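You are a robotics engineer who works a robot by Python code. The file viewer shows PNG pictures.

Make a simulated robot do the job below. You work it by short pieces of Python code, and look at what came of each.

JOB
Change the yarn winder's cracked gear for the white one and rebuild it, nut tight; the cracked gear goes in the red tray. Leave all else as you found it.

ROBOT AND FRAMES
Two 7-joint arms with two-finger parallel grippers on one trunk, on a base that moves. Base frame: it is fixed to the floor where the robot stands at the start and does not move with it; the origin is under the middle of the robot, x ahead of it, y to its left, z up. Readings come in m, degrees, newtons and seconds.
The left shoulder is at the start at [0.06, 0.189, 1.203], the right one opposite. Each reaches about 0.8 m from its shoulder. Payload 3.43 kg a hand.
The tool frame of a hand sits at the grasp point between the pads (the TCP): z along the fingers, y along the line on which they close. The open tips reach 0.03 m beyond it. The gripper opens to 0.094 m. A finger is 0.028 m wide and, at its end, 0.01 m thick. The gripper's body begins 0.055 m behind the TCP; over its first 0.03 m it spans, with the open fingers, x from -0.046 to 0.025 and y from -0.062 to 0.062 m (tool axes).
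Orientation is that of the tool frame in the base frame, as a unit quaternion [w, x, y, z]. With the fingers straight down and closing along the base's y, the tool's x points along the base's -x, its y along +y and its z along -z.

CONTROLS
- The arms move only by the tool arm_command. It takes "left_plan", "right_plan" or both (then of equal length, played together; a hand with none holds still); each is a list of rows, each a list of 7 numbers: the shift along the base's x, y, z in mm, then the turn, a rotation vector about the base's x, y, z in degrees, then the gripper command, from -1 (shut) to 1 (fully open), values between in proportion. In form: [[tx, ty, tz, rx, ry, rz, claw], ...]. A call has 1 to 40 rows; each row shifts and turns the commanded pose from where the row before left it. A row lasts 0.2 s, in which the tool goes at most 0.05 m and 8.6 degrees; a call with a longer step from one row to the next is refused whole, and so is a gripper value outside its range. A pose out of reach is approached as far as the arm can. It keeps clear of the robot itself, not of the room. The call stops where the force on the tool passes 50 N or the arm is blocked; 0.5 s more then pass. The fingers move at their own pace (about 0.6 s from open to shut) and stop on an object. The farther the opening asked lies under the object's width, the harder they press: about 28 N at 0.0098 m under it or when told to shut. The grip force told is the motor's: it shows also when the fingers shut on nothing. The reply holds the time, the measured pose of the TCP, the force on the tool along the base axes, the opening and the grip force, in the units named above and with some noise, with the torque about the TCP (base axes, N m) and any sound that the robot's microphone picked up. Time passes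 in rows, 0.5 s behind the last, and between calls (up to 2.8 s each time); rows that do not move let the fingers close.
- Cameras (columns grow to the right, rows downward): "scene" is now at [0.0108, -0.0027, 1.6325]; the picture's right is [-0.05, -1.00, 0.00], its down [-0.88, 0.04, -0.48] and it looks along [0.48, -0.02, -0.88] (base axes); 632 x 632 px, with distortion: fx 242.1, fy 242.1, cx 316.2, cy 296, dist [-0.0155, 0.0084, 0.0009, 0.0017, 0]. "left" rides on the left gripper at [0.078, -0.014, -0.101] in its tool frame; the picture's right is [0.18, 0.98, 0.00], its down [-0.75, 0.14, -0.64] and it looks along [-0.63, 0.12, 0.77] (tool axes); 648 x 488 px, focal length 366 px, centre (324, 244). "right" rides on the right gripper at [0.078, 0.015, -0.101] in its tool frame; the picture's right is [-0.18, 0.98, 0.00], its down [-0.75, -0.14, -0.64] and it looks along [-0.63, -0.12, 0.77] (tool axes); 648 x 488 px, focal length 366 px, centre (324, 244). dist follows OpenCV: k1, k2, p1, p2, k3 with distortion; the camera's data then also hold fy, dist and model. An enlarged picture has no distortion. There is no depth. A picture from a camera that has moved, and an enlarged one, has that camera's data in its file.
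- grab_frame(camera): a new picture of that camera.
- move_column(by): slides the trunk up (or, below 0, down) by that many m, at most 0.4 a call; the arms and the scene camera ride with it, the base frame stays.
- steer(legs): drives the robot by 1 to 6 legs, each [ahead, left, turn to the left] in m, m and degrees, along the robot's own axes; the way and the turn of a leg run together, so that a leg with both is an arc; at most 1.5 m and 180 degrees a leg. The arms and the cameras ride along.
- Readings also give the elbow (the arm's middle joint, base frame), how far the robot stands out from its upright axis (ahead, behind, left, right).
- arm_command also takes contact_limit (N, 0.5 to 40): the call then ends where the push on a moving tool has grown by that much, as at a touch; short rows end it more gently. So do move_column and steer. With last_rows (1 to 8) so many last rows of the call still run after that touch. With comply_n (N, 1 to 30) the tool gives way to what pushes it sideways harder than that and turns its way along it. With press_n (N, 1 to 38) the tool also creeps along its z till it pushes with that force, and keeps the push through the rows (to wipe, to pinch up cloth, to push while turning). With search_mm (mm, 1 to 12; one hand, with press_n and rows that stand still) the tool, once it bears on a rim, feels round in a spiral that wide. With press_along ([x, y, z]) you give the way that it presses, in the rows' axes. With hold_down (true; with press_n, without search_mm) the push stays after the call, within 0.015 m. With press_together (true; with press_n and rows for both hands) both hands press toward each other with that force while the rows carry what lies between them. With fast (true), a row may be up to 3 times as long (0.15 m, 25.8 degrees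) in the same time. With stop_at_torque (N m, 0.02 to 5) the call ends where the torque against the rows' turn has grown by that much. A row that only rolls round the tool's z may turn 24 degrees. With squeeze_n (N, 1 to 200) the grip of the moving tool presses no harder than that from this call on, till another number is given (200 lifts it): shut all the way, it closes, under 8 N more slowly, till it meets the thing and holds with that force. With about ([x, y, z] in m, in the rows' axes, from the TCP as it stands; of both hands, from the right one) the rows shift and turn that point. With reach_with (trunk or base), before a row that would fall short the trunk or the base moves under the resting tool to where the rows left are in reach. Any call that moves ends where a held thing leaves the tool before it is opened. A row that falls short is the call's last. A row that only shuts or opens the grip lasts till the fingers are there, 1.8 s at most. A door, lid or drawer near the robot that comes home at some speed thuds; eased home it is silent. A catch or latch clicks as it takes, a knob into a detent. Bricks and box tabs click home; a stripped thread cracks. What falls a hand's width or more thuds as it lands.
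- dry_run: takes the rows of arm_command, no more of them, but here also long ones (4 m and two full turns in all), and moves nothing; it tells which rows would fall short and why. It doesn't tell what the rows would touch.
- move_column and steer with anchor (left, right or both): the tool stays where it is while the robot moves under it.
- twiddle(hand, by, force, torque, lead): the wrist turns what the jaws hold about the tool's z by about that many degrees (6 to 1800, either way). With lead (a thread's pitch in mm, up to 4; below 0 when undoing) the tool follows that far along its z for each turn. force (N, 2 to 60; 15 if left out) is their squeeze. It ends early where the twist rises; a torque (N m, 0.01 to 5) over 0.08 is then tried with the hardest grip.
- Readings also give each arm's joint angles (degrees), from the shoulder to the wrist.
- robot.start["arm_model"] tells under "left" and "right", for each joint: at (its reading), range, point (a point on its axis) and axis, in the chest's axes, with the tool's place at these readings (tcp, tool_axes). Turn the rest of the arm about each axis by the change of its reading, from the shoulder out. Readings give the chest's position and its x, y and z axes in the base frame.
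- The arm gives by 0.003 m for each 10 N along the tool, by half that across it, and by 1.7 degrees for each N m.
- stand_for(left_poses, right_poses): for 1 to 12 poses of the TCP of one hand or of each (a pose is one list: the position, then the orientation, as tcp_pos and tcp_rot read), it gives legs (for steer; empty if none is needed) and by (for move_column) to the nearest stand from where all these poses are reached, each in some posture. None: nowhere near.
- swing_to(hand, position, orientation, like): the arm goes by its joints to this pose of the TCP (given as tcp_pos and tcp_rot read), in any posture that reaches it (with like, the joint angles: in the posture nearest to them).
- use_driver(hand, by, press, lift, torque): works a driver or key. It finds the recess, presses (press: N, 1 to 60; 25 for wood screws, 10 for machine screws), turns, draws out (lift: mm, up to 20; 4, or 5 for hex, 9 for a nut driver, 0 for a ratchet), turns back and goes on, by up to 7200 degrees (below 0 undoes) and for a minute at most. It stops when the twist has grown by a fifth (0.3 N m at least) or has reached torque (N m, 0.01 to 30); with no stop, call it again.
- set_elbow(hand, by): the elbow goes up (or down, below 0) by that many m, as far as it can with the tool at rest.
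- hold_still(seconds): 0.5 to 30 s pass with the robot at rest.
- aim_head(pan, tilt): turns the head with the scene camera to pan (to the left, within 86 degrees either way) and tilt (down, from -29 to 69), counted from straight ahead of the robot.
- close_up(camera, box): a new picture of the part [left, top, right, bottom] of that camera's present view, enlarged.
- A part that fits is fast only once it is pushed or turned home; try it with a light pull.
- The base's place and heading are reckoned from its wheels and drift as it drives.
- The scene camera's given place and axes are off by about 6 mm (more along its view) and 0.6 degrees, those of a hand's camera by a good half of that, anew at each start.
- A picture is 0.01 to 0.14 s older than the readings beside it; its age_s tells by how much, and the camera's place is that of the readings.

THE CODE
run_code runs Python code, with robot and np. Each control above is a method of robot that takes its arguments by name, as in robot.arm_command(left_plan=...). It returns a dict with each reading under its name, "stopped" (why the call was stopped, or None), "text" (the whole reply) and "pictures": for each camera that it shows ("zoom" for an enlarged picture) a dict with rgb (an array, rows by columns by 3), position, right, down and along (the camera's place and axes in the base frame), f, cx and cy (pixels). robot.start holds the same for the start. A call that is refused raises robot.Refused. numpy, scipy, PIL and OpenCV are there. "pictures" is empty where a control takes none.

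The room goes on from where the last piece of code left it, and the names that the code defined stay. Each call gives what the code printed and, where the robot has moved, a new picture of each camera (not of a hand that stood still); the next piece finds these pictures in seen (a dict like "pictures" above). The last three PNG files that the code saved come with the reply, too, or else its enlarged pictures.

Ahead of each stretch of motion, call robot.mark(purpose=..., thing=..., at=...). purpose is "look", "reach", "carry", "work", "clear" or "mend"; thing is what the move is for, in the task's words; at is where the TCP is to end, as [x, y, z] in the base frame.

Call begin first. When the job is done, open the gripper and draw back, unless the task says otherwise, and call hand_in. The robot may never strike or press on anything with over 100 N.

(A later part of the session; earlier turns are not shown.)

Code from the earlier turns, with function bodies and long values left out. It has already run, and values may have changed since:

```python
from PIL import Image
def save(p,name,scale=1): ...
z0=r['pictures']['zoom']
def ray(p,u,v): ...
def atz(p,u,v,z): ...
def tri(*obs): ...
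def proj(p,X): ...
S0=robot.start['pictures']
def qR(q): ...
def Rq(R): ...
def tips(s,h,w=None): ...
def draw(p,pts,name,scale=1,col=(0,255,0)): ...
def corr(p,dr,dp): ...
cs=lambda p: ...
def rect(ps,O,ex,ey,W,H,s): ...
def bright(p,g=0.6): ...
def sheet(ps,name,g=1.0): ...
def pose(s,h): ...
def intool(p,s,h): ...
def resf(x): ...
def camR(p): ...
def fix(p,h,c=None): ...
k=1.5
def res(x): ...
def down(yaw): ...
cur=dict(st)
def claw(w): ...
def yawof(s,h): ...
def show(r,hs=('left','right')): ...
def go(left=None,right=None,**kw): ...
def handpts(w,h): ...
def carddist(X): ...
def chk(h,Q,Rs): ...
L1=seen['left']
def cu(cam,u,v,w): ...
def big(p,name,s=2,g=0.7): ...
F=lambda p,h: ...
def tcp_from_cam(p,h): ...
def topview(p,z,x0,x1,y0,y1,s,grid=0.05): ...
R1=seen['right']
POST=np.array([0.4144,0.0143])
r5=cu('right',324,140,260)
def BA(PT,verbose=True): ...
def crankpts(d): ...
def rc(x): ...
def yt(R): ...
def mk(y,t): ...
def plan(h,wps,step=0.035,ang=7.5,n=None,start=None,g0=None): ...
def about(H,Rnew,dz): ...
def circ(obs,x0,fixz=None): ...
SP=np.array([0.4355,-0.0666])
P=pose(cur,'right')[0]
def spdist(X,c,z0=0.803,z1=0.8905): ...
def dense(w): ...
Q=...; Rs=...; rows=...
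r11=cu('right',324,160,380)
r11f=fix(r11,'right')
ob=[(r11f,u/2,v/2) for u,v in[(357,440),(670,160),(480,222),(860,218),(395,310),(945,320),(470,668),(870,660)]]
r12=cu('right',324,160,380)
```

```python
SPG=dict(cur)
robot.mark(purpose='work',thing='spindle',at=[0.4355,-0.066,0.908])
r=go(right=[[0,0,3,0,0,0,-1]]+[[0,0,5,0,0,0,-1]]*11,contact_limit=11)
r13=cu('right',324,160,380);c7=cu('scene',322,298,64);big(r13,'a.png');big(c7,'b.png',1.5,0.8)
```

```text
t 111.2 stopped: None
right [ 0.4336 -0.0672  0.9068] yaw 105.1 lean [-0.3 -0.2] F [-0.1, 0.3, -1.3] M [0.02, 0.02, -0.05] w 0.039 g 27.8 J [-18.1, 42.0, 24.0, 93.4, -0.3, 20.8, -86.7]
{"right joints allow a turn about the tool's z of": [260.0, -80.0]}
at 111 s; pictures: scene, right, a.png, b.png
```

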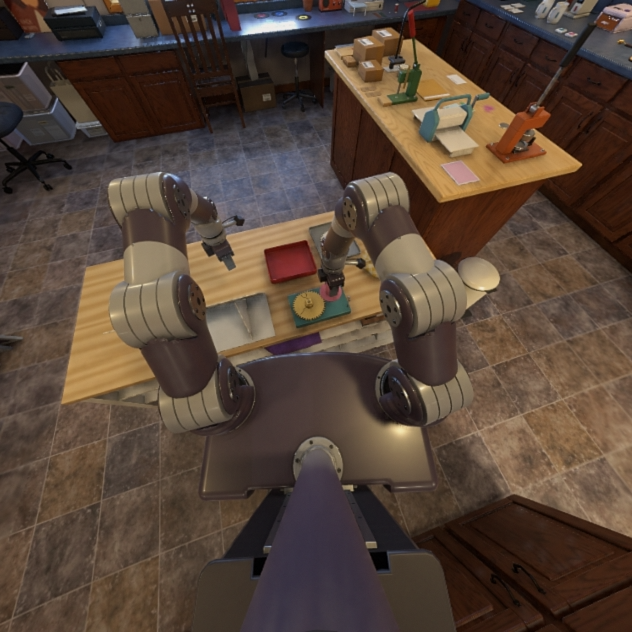

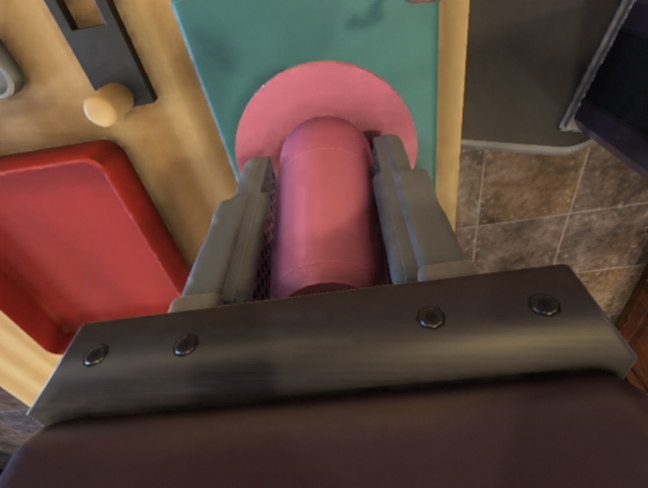

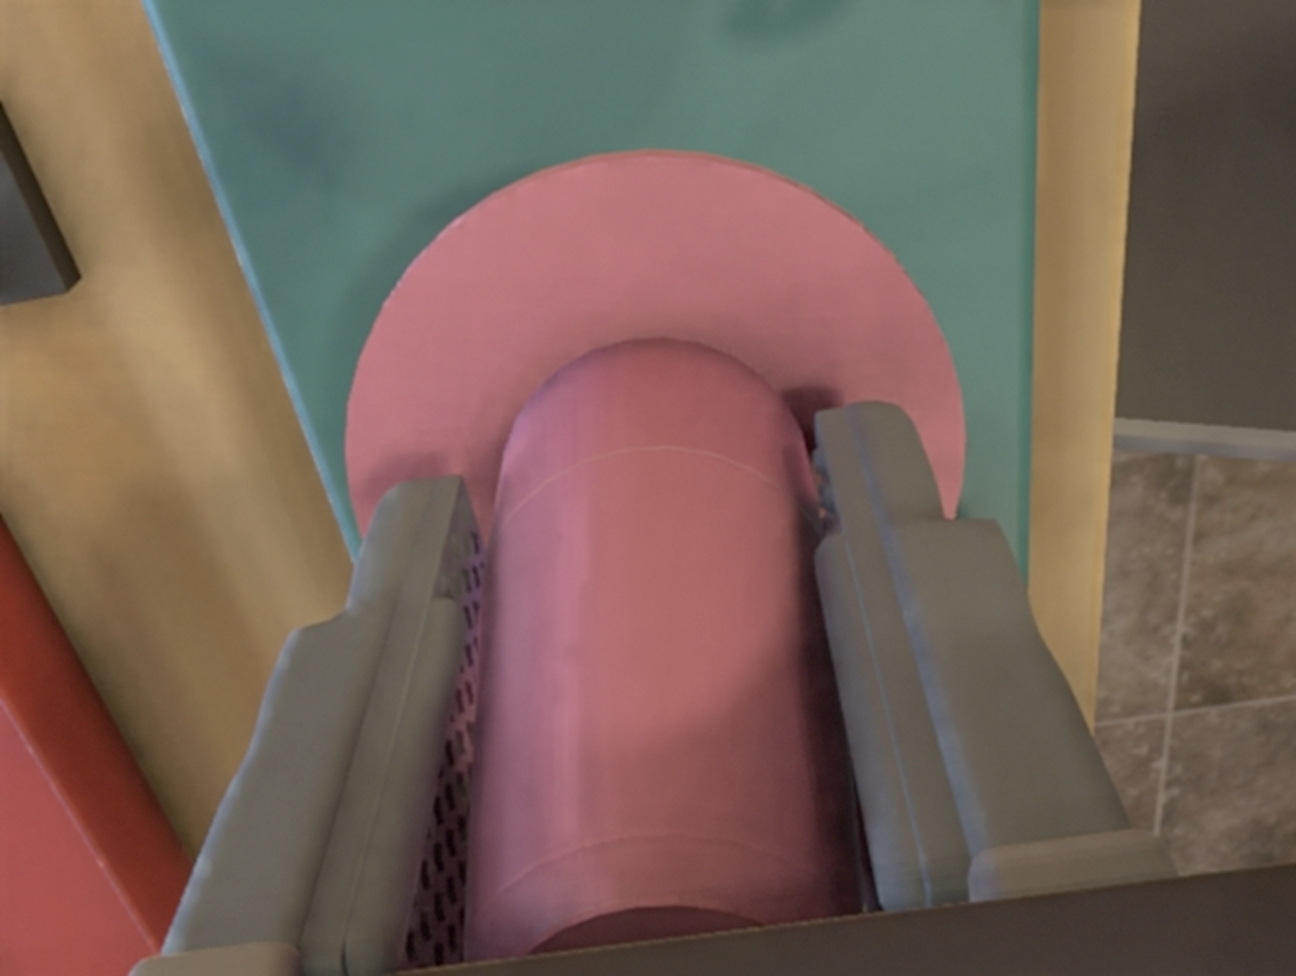

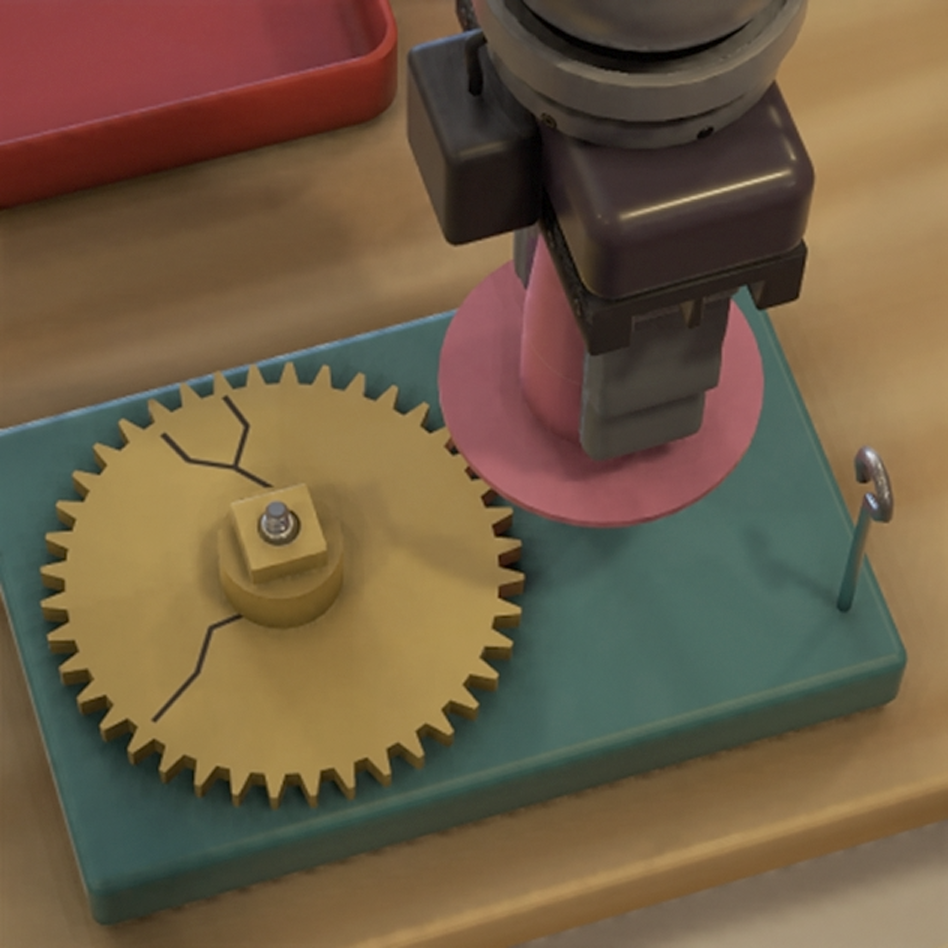

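```python
robot.mark(purpose='carry',thing='spindle',at=[0.502,-0.18,0.823])
P=pose(cur,'right')[0]
rows,Q,Rs=plan('right',[([P[0]+0.004,P[1],0.918],105.1,-1),([0.475,-0.085,0.922],105.1,-1),([0.50,-0.155,0.90],105.1,-1),([0.502,-0.18,0.866],105.1,-1),([0.502,-0.18,0.836],105.1,-1)],step=0.024)
print(len(rows),np.round(Q[:,:3],3))
r=go(right=rows)
c8=cu('scene',330,295,80);big(c8,'b.png',1.5,0.8)
```

```text
11 [[ 0.434 -0.067  0.907]
 [ 0.435 -0.067  0.913]
 [ 0.445 -0.069  0.92 ]
 [ 0.469 -0.08   0.922]
 [ 0.482 -0.095  0.921]
 [ 0.491 -0.117  0.916]
 [ 0.497 -0.14   0.908]
 [ 0.5   -0.158  0.898]
 [ 0.502 -0.175  0.88 ]
 [ 0.502 -0.18   0.859]
 [ 0.502 -0.18   0.842]
 [ 0.502 -0.18   0.836]]
t 114.4 stopped: None
right [ 0.5024 -0.1799  0.835 ] yaw 105.1 lean [0.05 0.25] F [0.0, 0.1, -0.5] M [-0.01, -0.04, -0.02] w 0.039 g 27.8 J [-1.1, 59.6, 21.0, 75.8, 0.6, 23.4, -104.5]
{"right joints allow a turn about the tool's z of": [270.0, -60.0]}
at 114 s; pictures: scene, right, b.png
```

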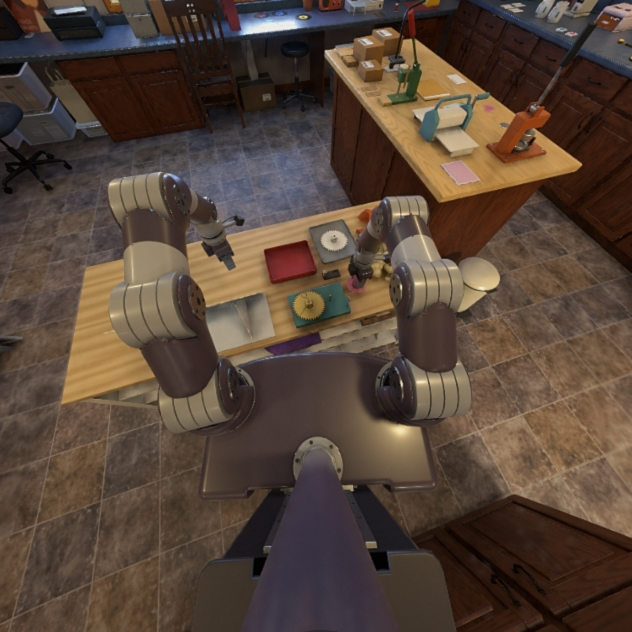

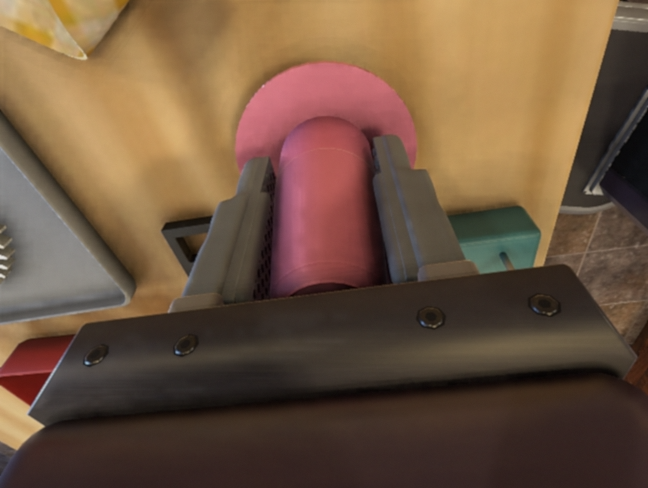

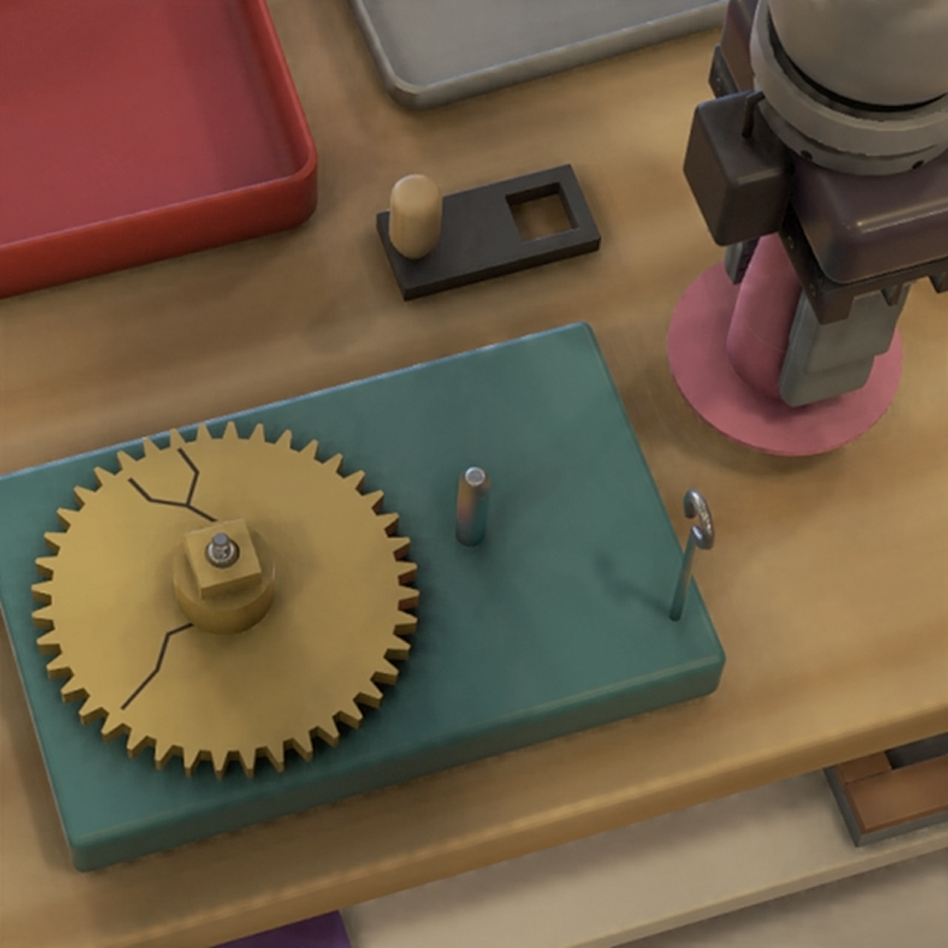

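```python
r=go(right=[[0,0,-4,0,0,0,-1],[0,0,-3,0,0,0,-1]]+[[0,0,-1.5,0,0,0,-1]]*8,contact_limit=3)
SPP=dict(cur)
g_old=cu('scene',309,305,42);g_new=cu('scene',334,240,42)
Image.fromarray(np.hstack([topview(fix(g_old,'scene'),0.798,0.335,0.495,-0.066,0.094,4500,0.02),topview(fix(g_new,'scene'),0.7745,0.665,0.825,-0.187,-0.027,4500,0.02)])).save('a.png')
sheet([g_old,g_new],'b.png',0.8)
print(g_old['position'])
```

```text
t 116.9 stopped: stopped in row 10 (right hand): the force on the tool changed by as much as was asked; the commanded pose now lies on the row's line, as far along as the tool got
right [ 0.5033 -0.1787  0.8192] yaw 105.1 lean [0.05 0.25] F [0.6, -0.1, -0.8] M [-0.01, -0.02, 0.01] w 0.039 g 28.4 J [-1.2, 62.0, 21.0, 73.9, 0.6, 22.7, -104.5]
{"right joints allow a turn about the tool's z of": [270.0, -60.0], 'stopped in row 10 (right hand)': "the force on the tool changed by as much as was asked; the commanded pose now lies on the row's line, as far along as the tool got"}
[ 0.012  -0.0026  1.6324]
at 117 s; pictures: scene, right, a.png, b.png
```

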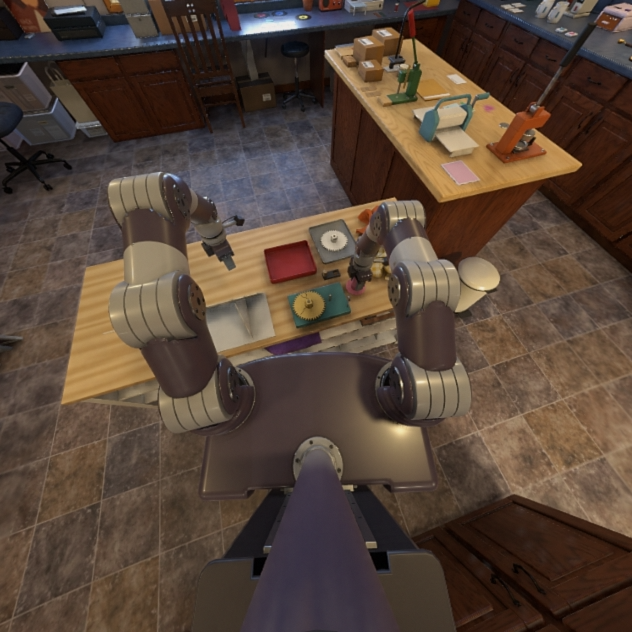

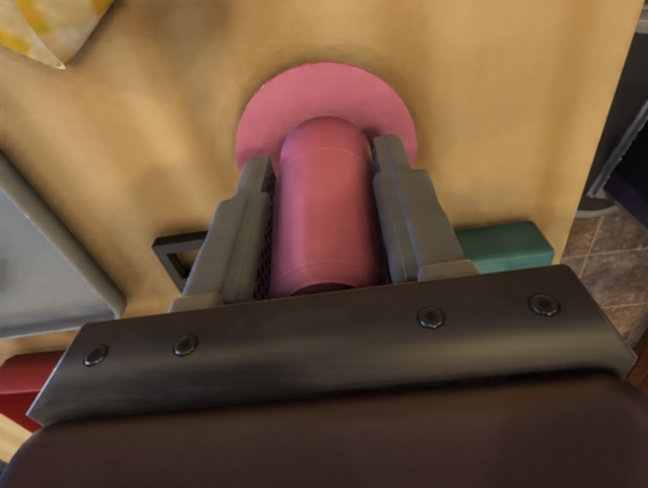

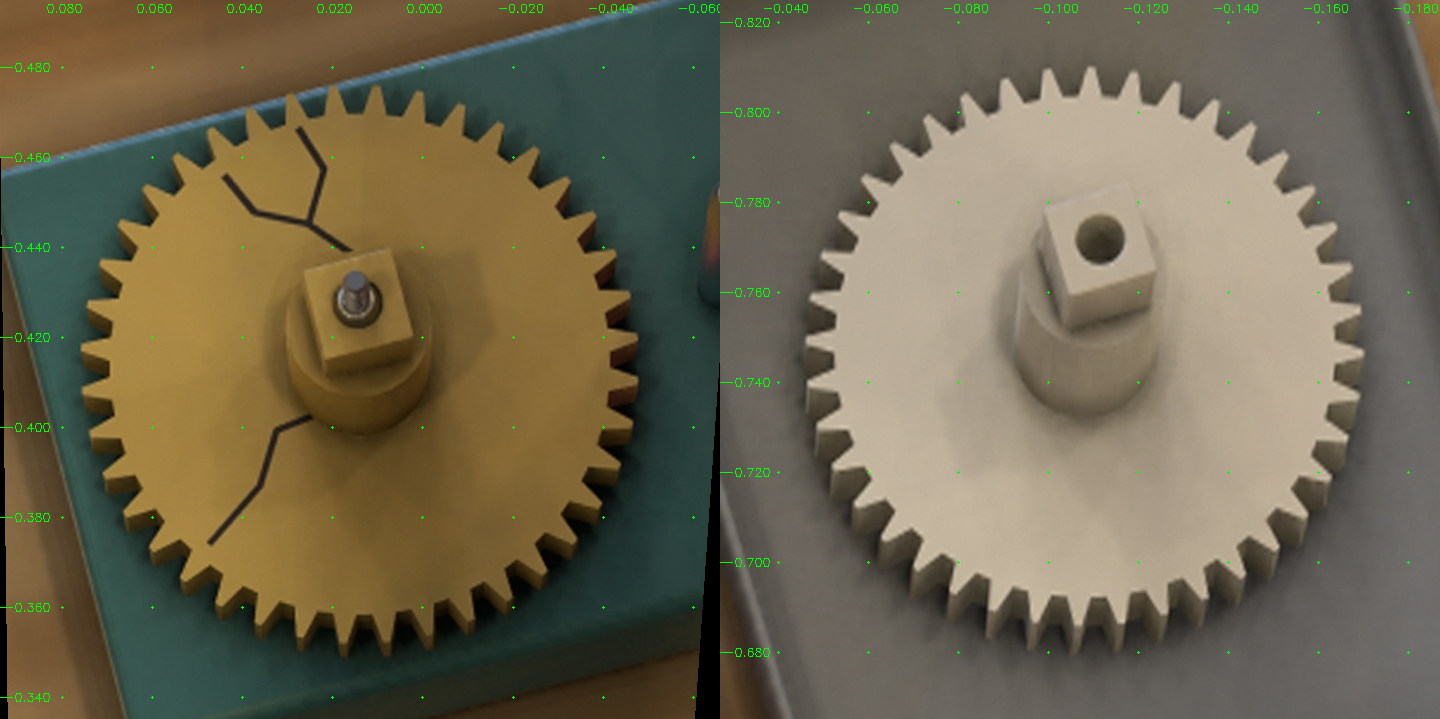

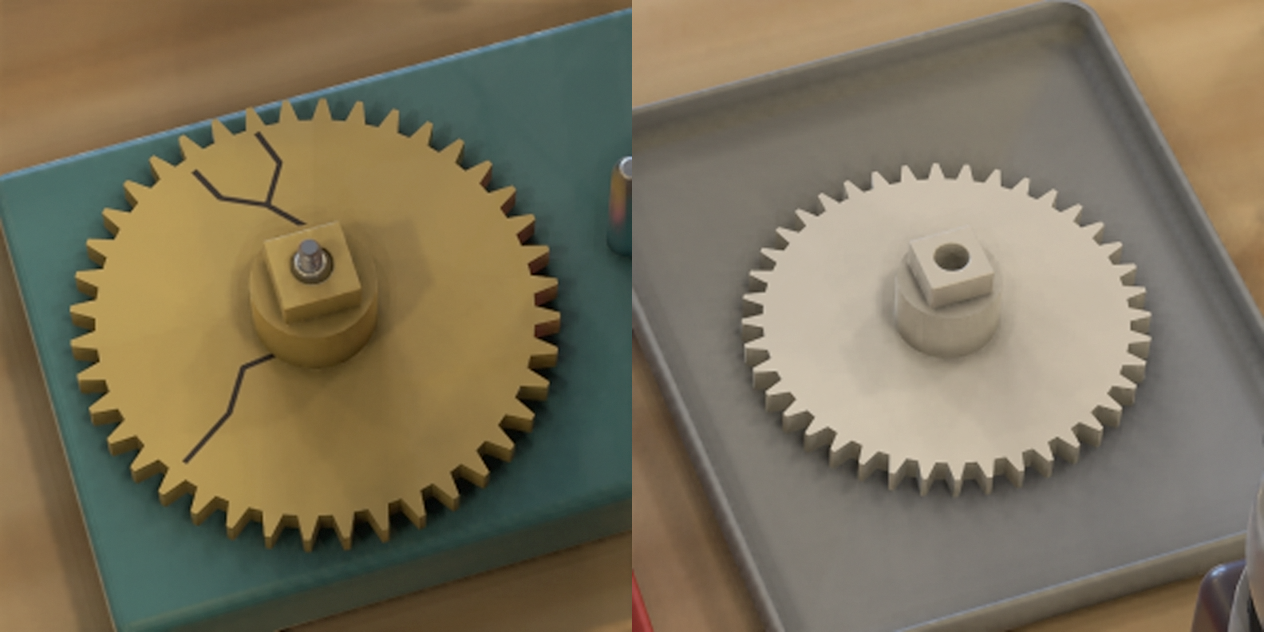

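```python
from scipy.ndimage import map_coordinates
def samp(p,X):
    d=X-np.array(p['position']);z=d@np.array(p['along'])
    u=p['cx']+p['f']*(d@np.array(p['right']))/z;v=p['cy']+p['f']*(d@np.array(p['down']))/z
    im=np.array(p['rgb']).astype(float)
    return np.stack([map_coordinates(im[...,c],[v,u],order=1,cval=np.nan) for c in range(3)],-1)
def teeth(p,c,z,rad=0.058,a0=0,a1=360,N=None):
    th=np.radians(np.arange(a0,a1,0.1));X=np.c_[c[0]+rad*np.cos(th),c[1]+rad*np.sin(th),np.full(len(th),z)]
    I=samp(p,X)[:,0];m=np.isfinite(I);I=I[m];th=th[m];I=I-I.mean()
    if N is None: N=max(range(30,50),key=lambda n:abs((I*np.exp(1j*n*th)).sum()))
    return N,round(float(np.degrees(np.angle((I*np.exp(1j*N*th)).sum()))/N),2)
gof=fix(g_old,'scene');gnf=fix(g_new,'scene')
co=np.array([0.495-370.5/4500,0.094-360/4500]);cn=np.array([0.825-347/4500,-0.027-(1085-720)/4500]);print(co,cn)
print(teeth(gof,co,0.798),teeth(gof,co,0.798,a0=-90,a1=90),teeth(gof,co,0.798,a0=90,a1=270))
print(teeth(gnf,cn,0.7745),teeth(gnf,cn,0.7745,a0=-90,a1=90),teeth(gnf,cn,0.7745,a0=90,a1=270))
def square(p,uv,z):
    s=np.array([atz(p,u,v,z) for u,v in uv])[:,:2];c=s.mean(0);d=s-c
    return c.round(4),np.linalg.norm(s-np.roll(s,1,0),axis=1).round(4),round(float((np.degrees(np.angle((np.exp(4j*np.arctan2(d[:,1],d[:,0]))).sum()))/4+45)%90),2)
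print(square(gof,[(264,238),(339,222),(360,287),(282,307)],0.8245))
print(square(gnf,[(909-632,238),(970-632,227),(993-632,275),(932-632,291)],0.801))
print('hub',circ([(gof,u,v) for u,v in[(250,290),(378,283),(315,341),(270,325),(360,324)]],[0.414,0.014,0.817,0.016],0.8173))
print('post2',[atz(fix(c8,'scene'),476/k,477/k,z).round(4) for z in(0.825,0.83,0.835)])
```

```text
[0.41266667 0.014     ] [ 0.74788889 -0.10811111]
(40, -3.54) (41, -3.27) (39, 0.99)
(40, -1.33) (40, -1.22) (40, -1.43)
(array([0.4145, 0.0142]), array([0.0196, 0.019 , 0.0188, 0.0198]), 12.61)
(array([ 0.7477, -0.1078]), array([0.0214, 0.0188, 0.0197, 0.0192]), 14.23)
hub (array([0.4126, 0.0137, 0.817 , 0.0159]), array([ 0.1, -0.1, -0. , -0.2,  0.1,  0. ]))
post2 [array([ 0.437 , -0.0671,  0.825 ]), array([ 0.4343, -0.0667,  0.83  ]), array([ 0.4316, -0.0663,  0.835 ])]
at 117 s; pictures: none, as the robot has not moved
```

```python
robot.mark(purpose='clear',thing='spindle',at=[0.503,-0.179,0.905])
r=go(right=[[0,0,-0.5,0,0,0,claw(0.06)]])
r14=cu('right',324,160,380)
robot.mark(purpose='reach',thing='cracked gear',at=[0.4144,0.0143,0.832])
P=pose(cur,'right')[0]
rows,Q,Rs=plan('right',[([P[0],P[1],0.875],105.1,claw(0.06)),([P[0]-0.002,P[1]+0.012,0.908],105.1,claw(0.06)),([0.455,-0.06,0.908],105,claw(0.052)),([0.417,0.008,0.877],105,claw(0.048)),([0.4144,0.0143,0.856],105,claw(0.048)),([0.4144,0.0143,0.832],105,claw(0.046))],step=0.028)
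print(len(rows),[round(float(spdist(q[:3]+R.apply(dense((q[4]+1)*0.047)),P[:2],z1=0.8597)),3) for q,R in zip(Q,Rs)])
r=go(right=rows)
r15=cu('right',324,160,380);big(r15,'a.png');sheet([r13,r14],'b.png',0.7)
```

```text
t 117.2 stopped: None
right [ 0.5033 -0.1784  0.8193] yaw 105.1 lean [0.05 0.25] F [0.8, 0.0, 0.9] M [-0.01, -0.01, 0.02] w 0.0602 g 0.0 J [-1.2, 62.1, 21.0, 73.9, 0.6, 22.8, -104.4]
{"right joints allow a turn about the tool's z of": [270.0, -60.0]}
15 [0.01, 0.01, 0.011, 0.013, 0.02, 0.024, 0.032, 0.051, 0.077, 0.102, 0.128, 0.153, 0.169, 0.177, 0.176, 0.175]
t 120.6 stopped: None
right [0.4125 0.0145 0.8315] yaw 105.0 lean [ 0.04 -0.32] F [0.4, 0.0, 0.7] M [-0.02, 0.03, 0.02] w 0.0453 g 0.0 J [-30.1, 54.6, 26.2, 81.8, -0.9, 17.3, -73.9]
{"right joints allow a turn about the tool's z of": [240.0, -90.0]}
at 121 s; pictures: scene, right, a.png, b.png
```

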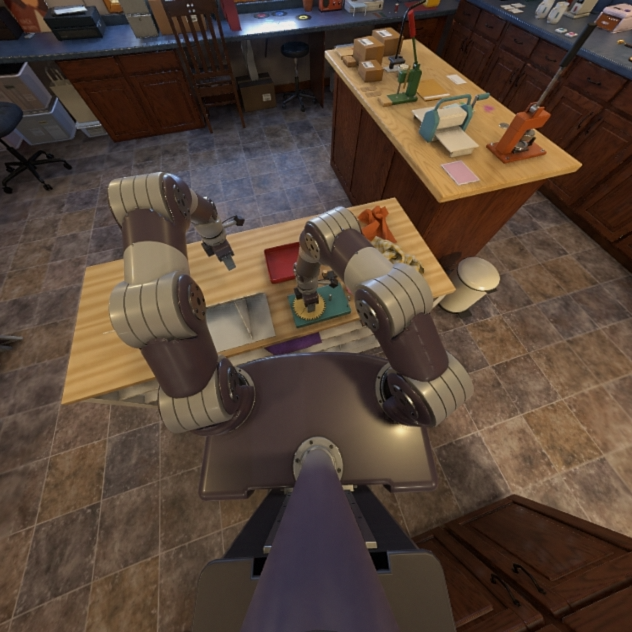

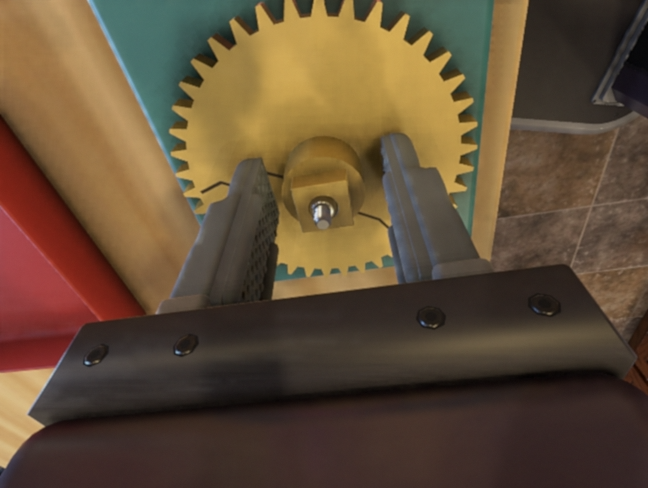

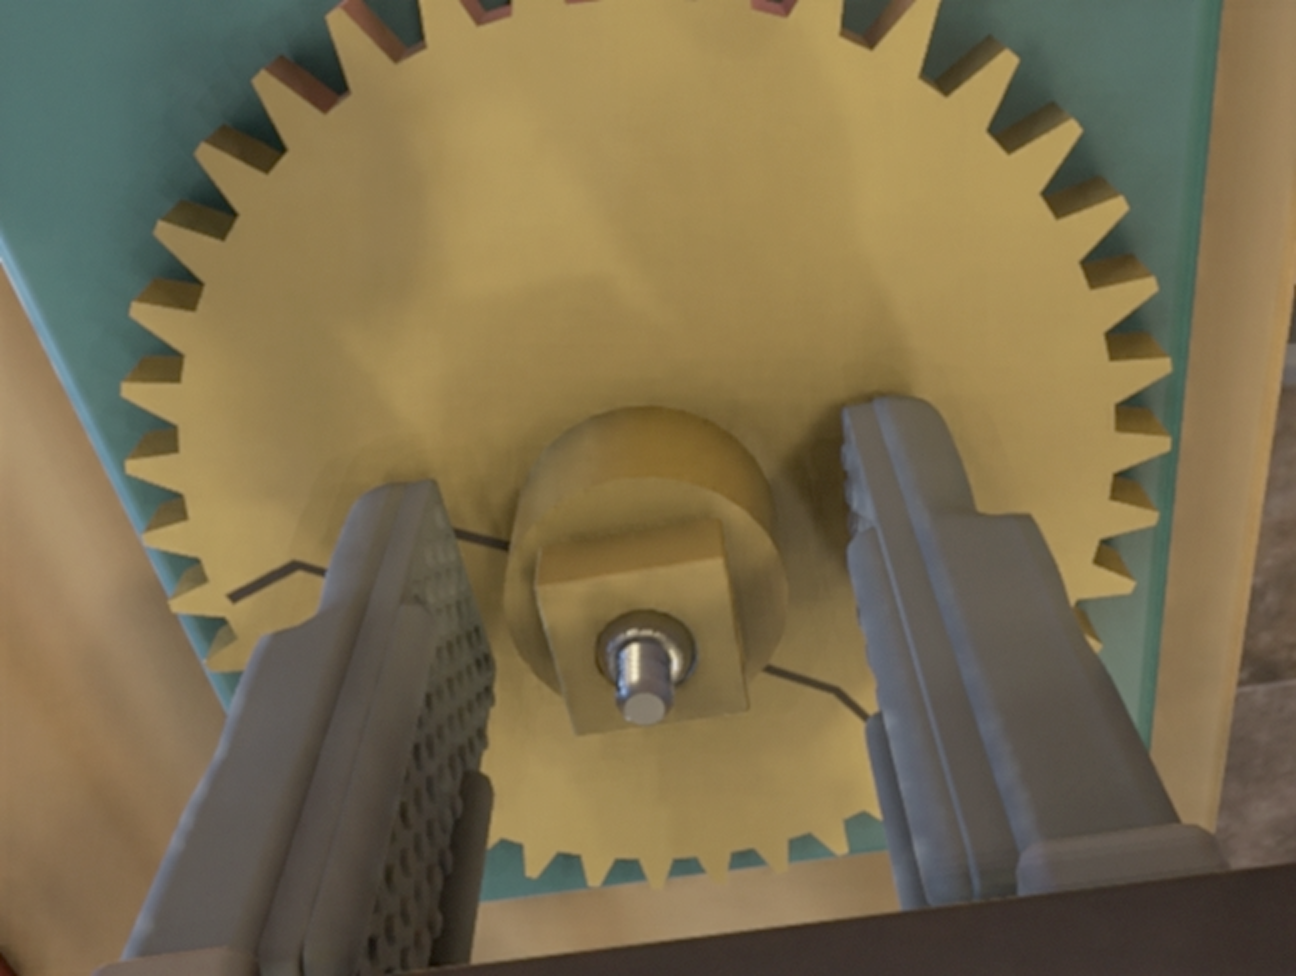

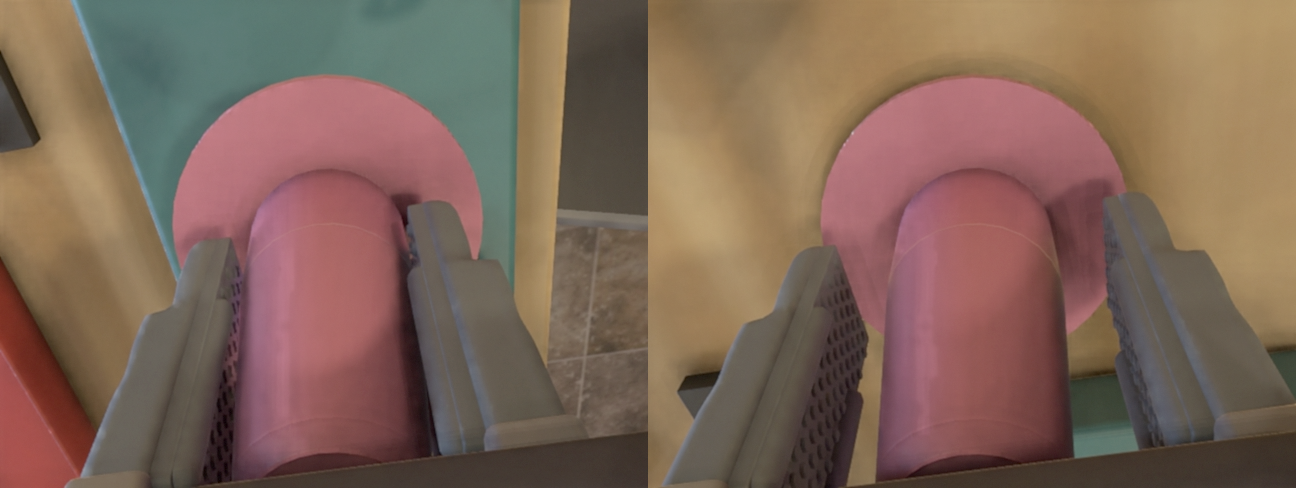

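```python
r15f=fix(r15,'right')
print('stud',tri((r15f,644/2,708/2),(fix(r5,'right'),613/2,246/2),(gof,309,246)))
print('old phase',teeth(r15f,POST,0.798,a0=-165,a1=15,N=40))
z0f=fix(z0,'scene')
for z in(0.785,0.79,0.795):
    T=np.array([atz(z0f,u/2,v/2,z) for u,v in[(365,402),(617,346),(675,518),(410,580)]]);print(T.mean(0).round(4),np.linalg.norm(T-np.roll(T,1,0),axis=1).round(3))
r=go(right=[[1.6,0,0.3,0,0,0,claw(0.038)],[0,0,0,0,0,0,-1],[0,0,0,0,0,0,-1]])
OLDG=dict(cur);r16=cu('right',324,160,380)
assert 0.028<r['right_gripper_width']<0.034
robot.mark(purpose='work',thing='cracked gear',at=[0.4144,0.0143,0.886])
r=go(right=[[0,0,3,0,0,0,-1]]+[[0,0,5,0,0,0,-1]]*10,contact_limit=11)
r17=cu('right',324,160,380);sheet([r16,r17],'a.png',0.7);c9=cu('scene',315,298,70);big(c9,'b.png',1.5,0.8)
```

```text
stud (array([0.4144, 0.0143, 0.8346]), [0.0006, 0.0005, 0.0003])
old phase (40, -2.95)
[0.6403 0.0912 0.785 ] [0.168 0.2   0.169 0.196]
[0.6365 0.0907 0.79  ] [0.167 0.199 0.168 0.195]
[0.6327 0.0901 0.795 ] [0.166 0.198 0.167 0.194]
t 121.5 stopped: None
right [0.4146 0.015  0.8318] yaw 105.0 lean [-0.05 -0.25] F [-2.6, 0.7, -1.0] M [0.03, 0.01, -0.02] w 0.0316 g 28.0 J [-30.0, 54.9, 26.0, 81.4, -0.9, 17.8, -74.1]
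{'left_mean force': [-0.04, -0.26, -0.45], 'right_mean force': [-2.47, 1.17, -0.02], "right joints allow a turn about the tool's z of": [240.0, -90.0]}
t 124.5 stopped: None
right [0.4151 0.0156 0.8847] yaw 105.0 lean [-0.05 -0.25] F [-0.1, 0.1, -1.3] M [-0.01, -0.01, -0.02] w 0.0316 g 27.9 J [-29.9, 46.2, 25.3, 87.0, -0.8, 21.6, -74.2]
{"right joints allow a turn about the tool's z of": [240.0, -90.0]}
at 125 s; pictures: scene, right, a.png, b.png
```

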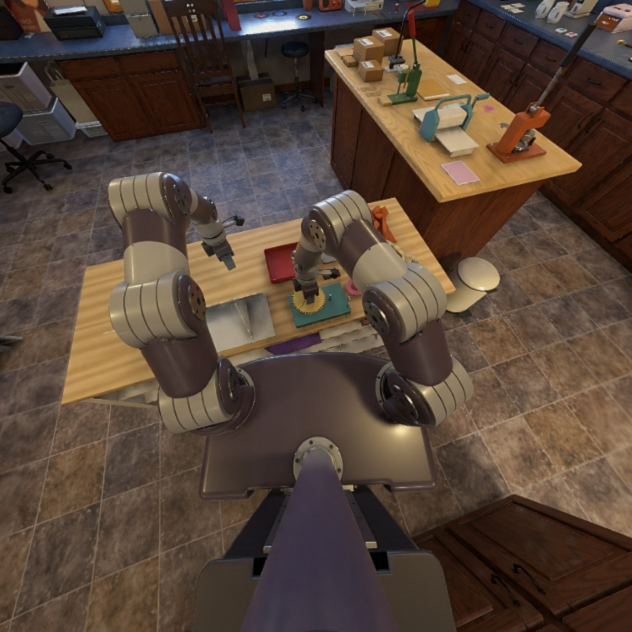

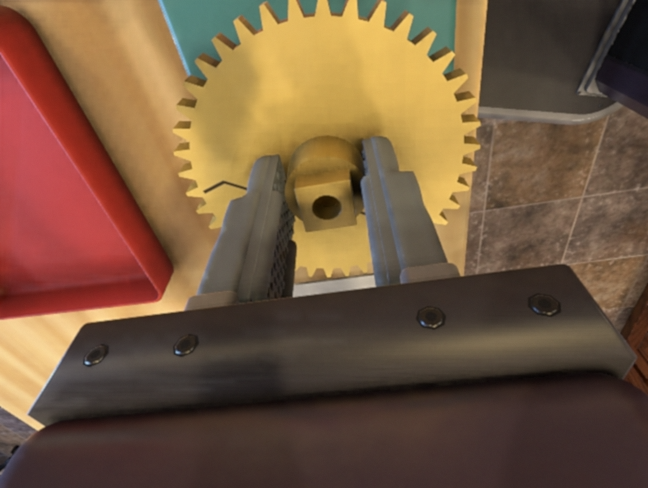

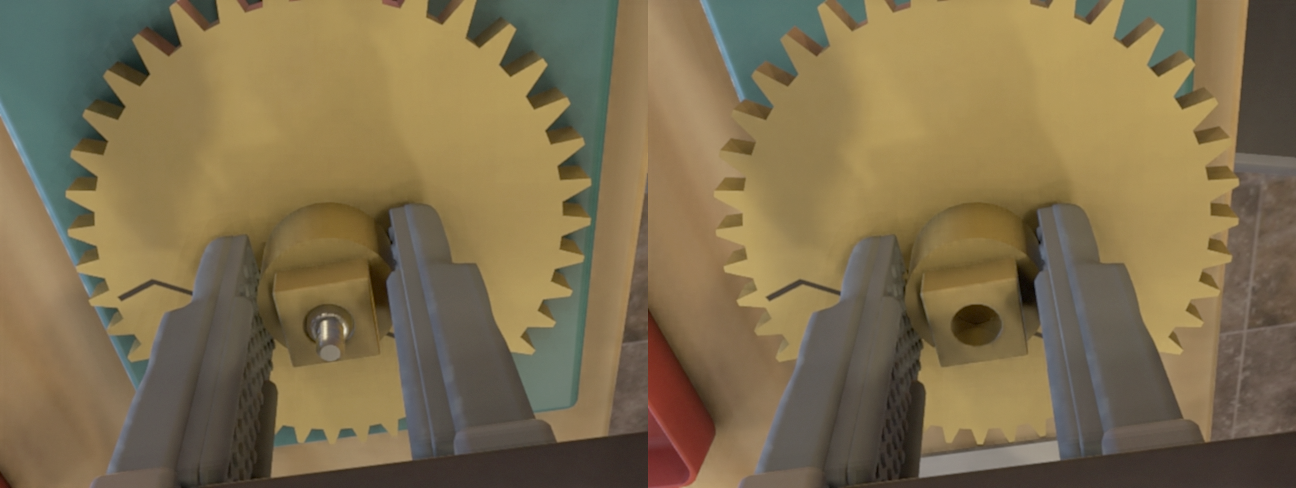

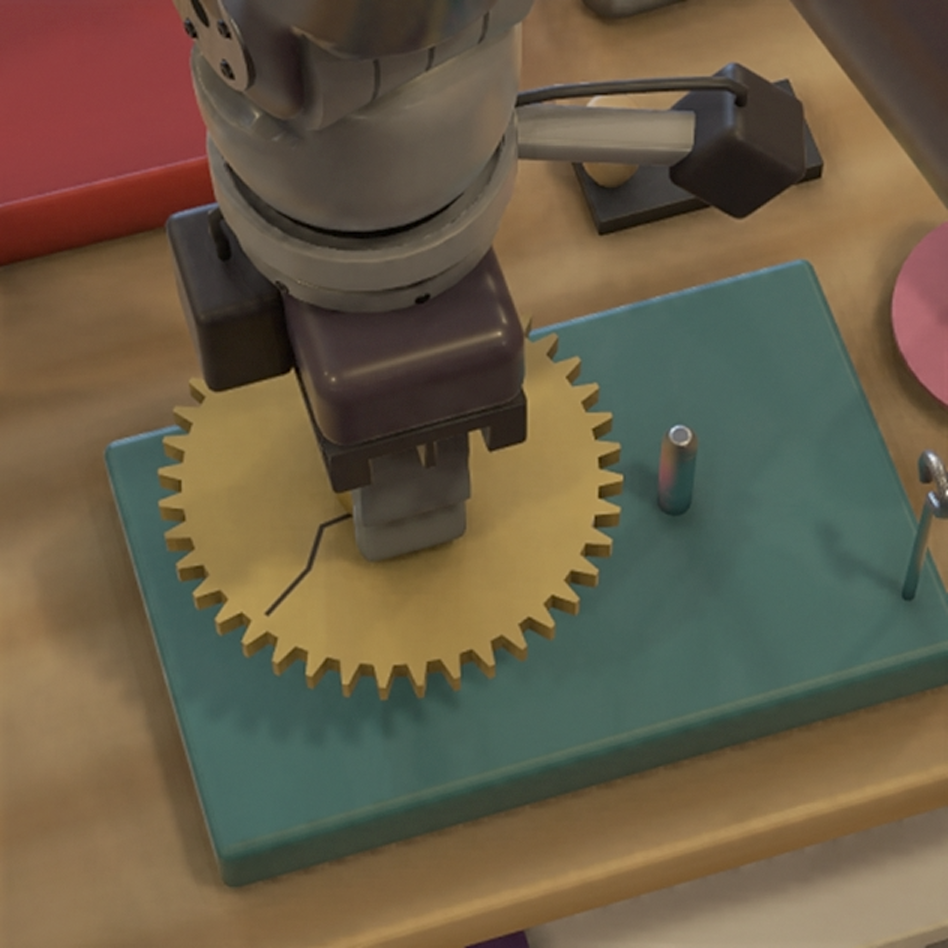

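```python
TR=np.array([0.636,0.091]);WG=np.array([0.748,-0.108])
rows,Q,Rs=plan('right',[([0.44,0.025,0.895],105,-1),([0.60,0.08,0.875],105,-1),([TR[0],TR[1],0.84],105,-1),([TR[0],TR[1],0.804],105,-1)],step=0.03)
print(robot.dry_run(right_plan=rows)['text'])
rows,Q,Rs=plan('right',[([WG[0],WG[1],0.808],107,-1)],step=0.03)
print(robot.dry_run(right_plan=rows)['text'])
q=Rq(down(105))
for poses in ([[*TR,0.804]+q],[[*WG,0.808]+q],[[*TR,0.804]+q,[*WG,0.808]+q,[*WG,0.87]+q,[*TR,0.87]+q,[0.4144,0.0143,0.83]+q,[0.4144,0.0143,0.89]+q]):
    print(robot.stand_for(right_poses=[[float(x) for x in p] for p in poses])['text'])
print(cur['stands out'],cur['chest position'])
cb=cu('scene',320,400,330);big(cb,'a.png',1.6,0.6)
```

```text
right hand would fall short: row 7, 8, 9, 10 (row 7: joint 6 at its end (1 is at the shoulder); short by 0.014 m and 0.0 degrees; no clear posture reaches the last pose from here; it does with the base 0.1 m ahead and 0.0 to the left and the trunk moved by -0.15; with reach_with the robot looks for a place from which the rows are in reach)
right hand would fall short: row 9, 10, 11, 12, 13, 14, 15 (row 9: joint 6 at its end (1 is at the shoulder); short by 0.013 m and 0.0 degrees; no clear posture reaches the last pose from here; it does with the base 0.2 m ahead and 0.0 to the left; with reach_with the robot looks for a place from which the rows are in reach)
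legs: [[0.0, 0.0, 60.0]]
by: -0.1
legs: [[0.075, -0.15, 0.0], [0.0, 0.0, 90.0]]
by: -0.2
legs: [[0.075, -0.15, 0.0], [0.0, 0.0, 90.0]]
by: -0.1
[0.584, 0.23, 0.329, 0.277] [0.0036, 0.0009, 1.2029]
at 125 s; pictures: scene, a.png
```

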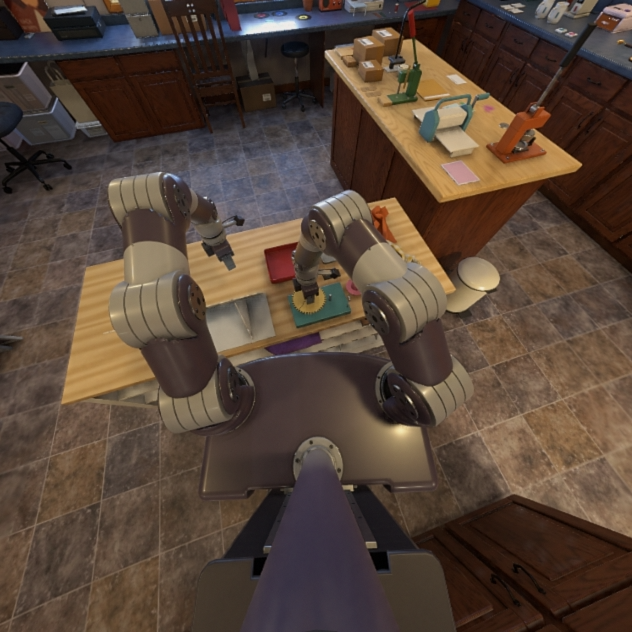

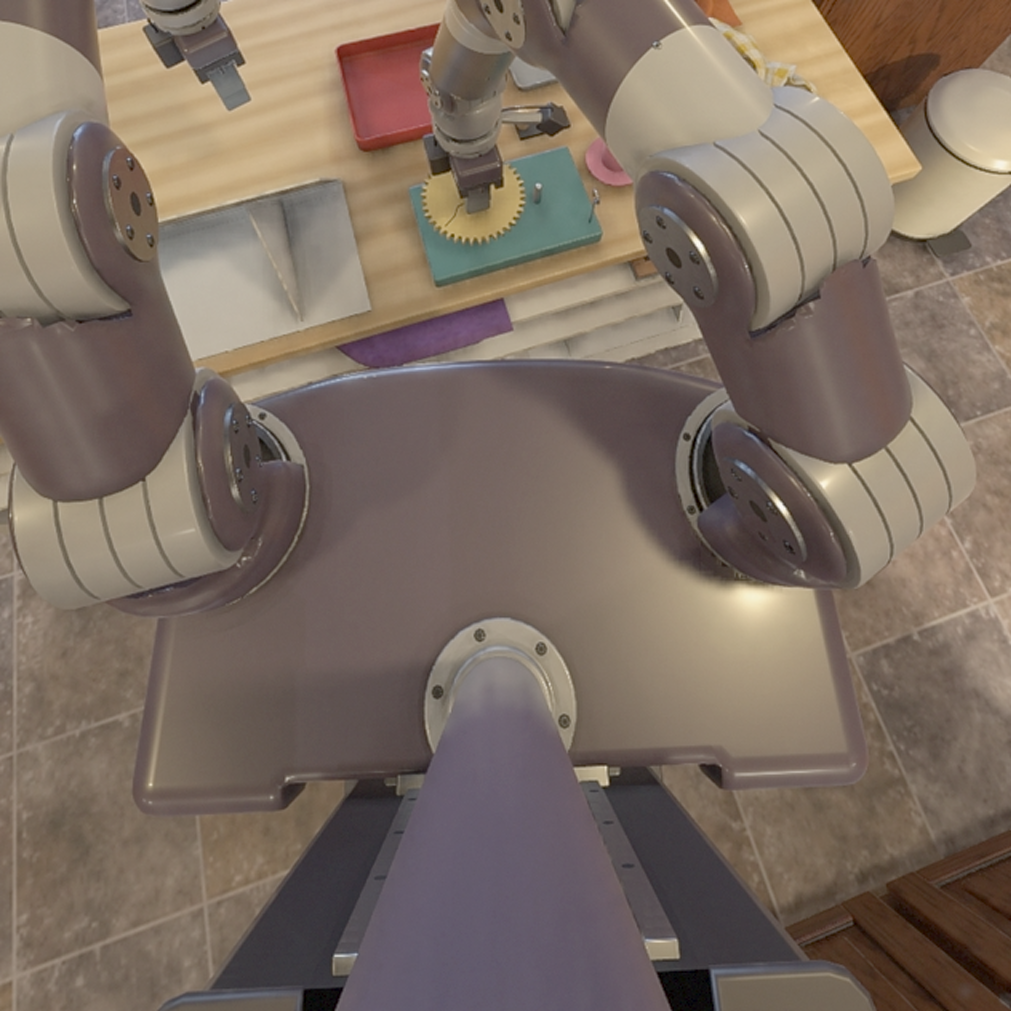

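```python
Rn=robot.grab_frame(camera='right')['pictures']['right']
big(R1,'a.png',2,0.55);big(S0['right'],'b.png',2,0.8);big(L1,'c.png',2,0.55)
```

```text
at 125 s; pictures: a.png, b.png, c.png
```

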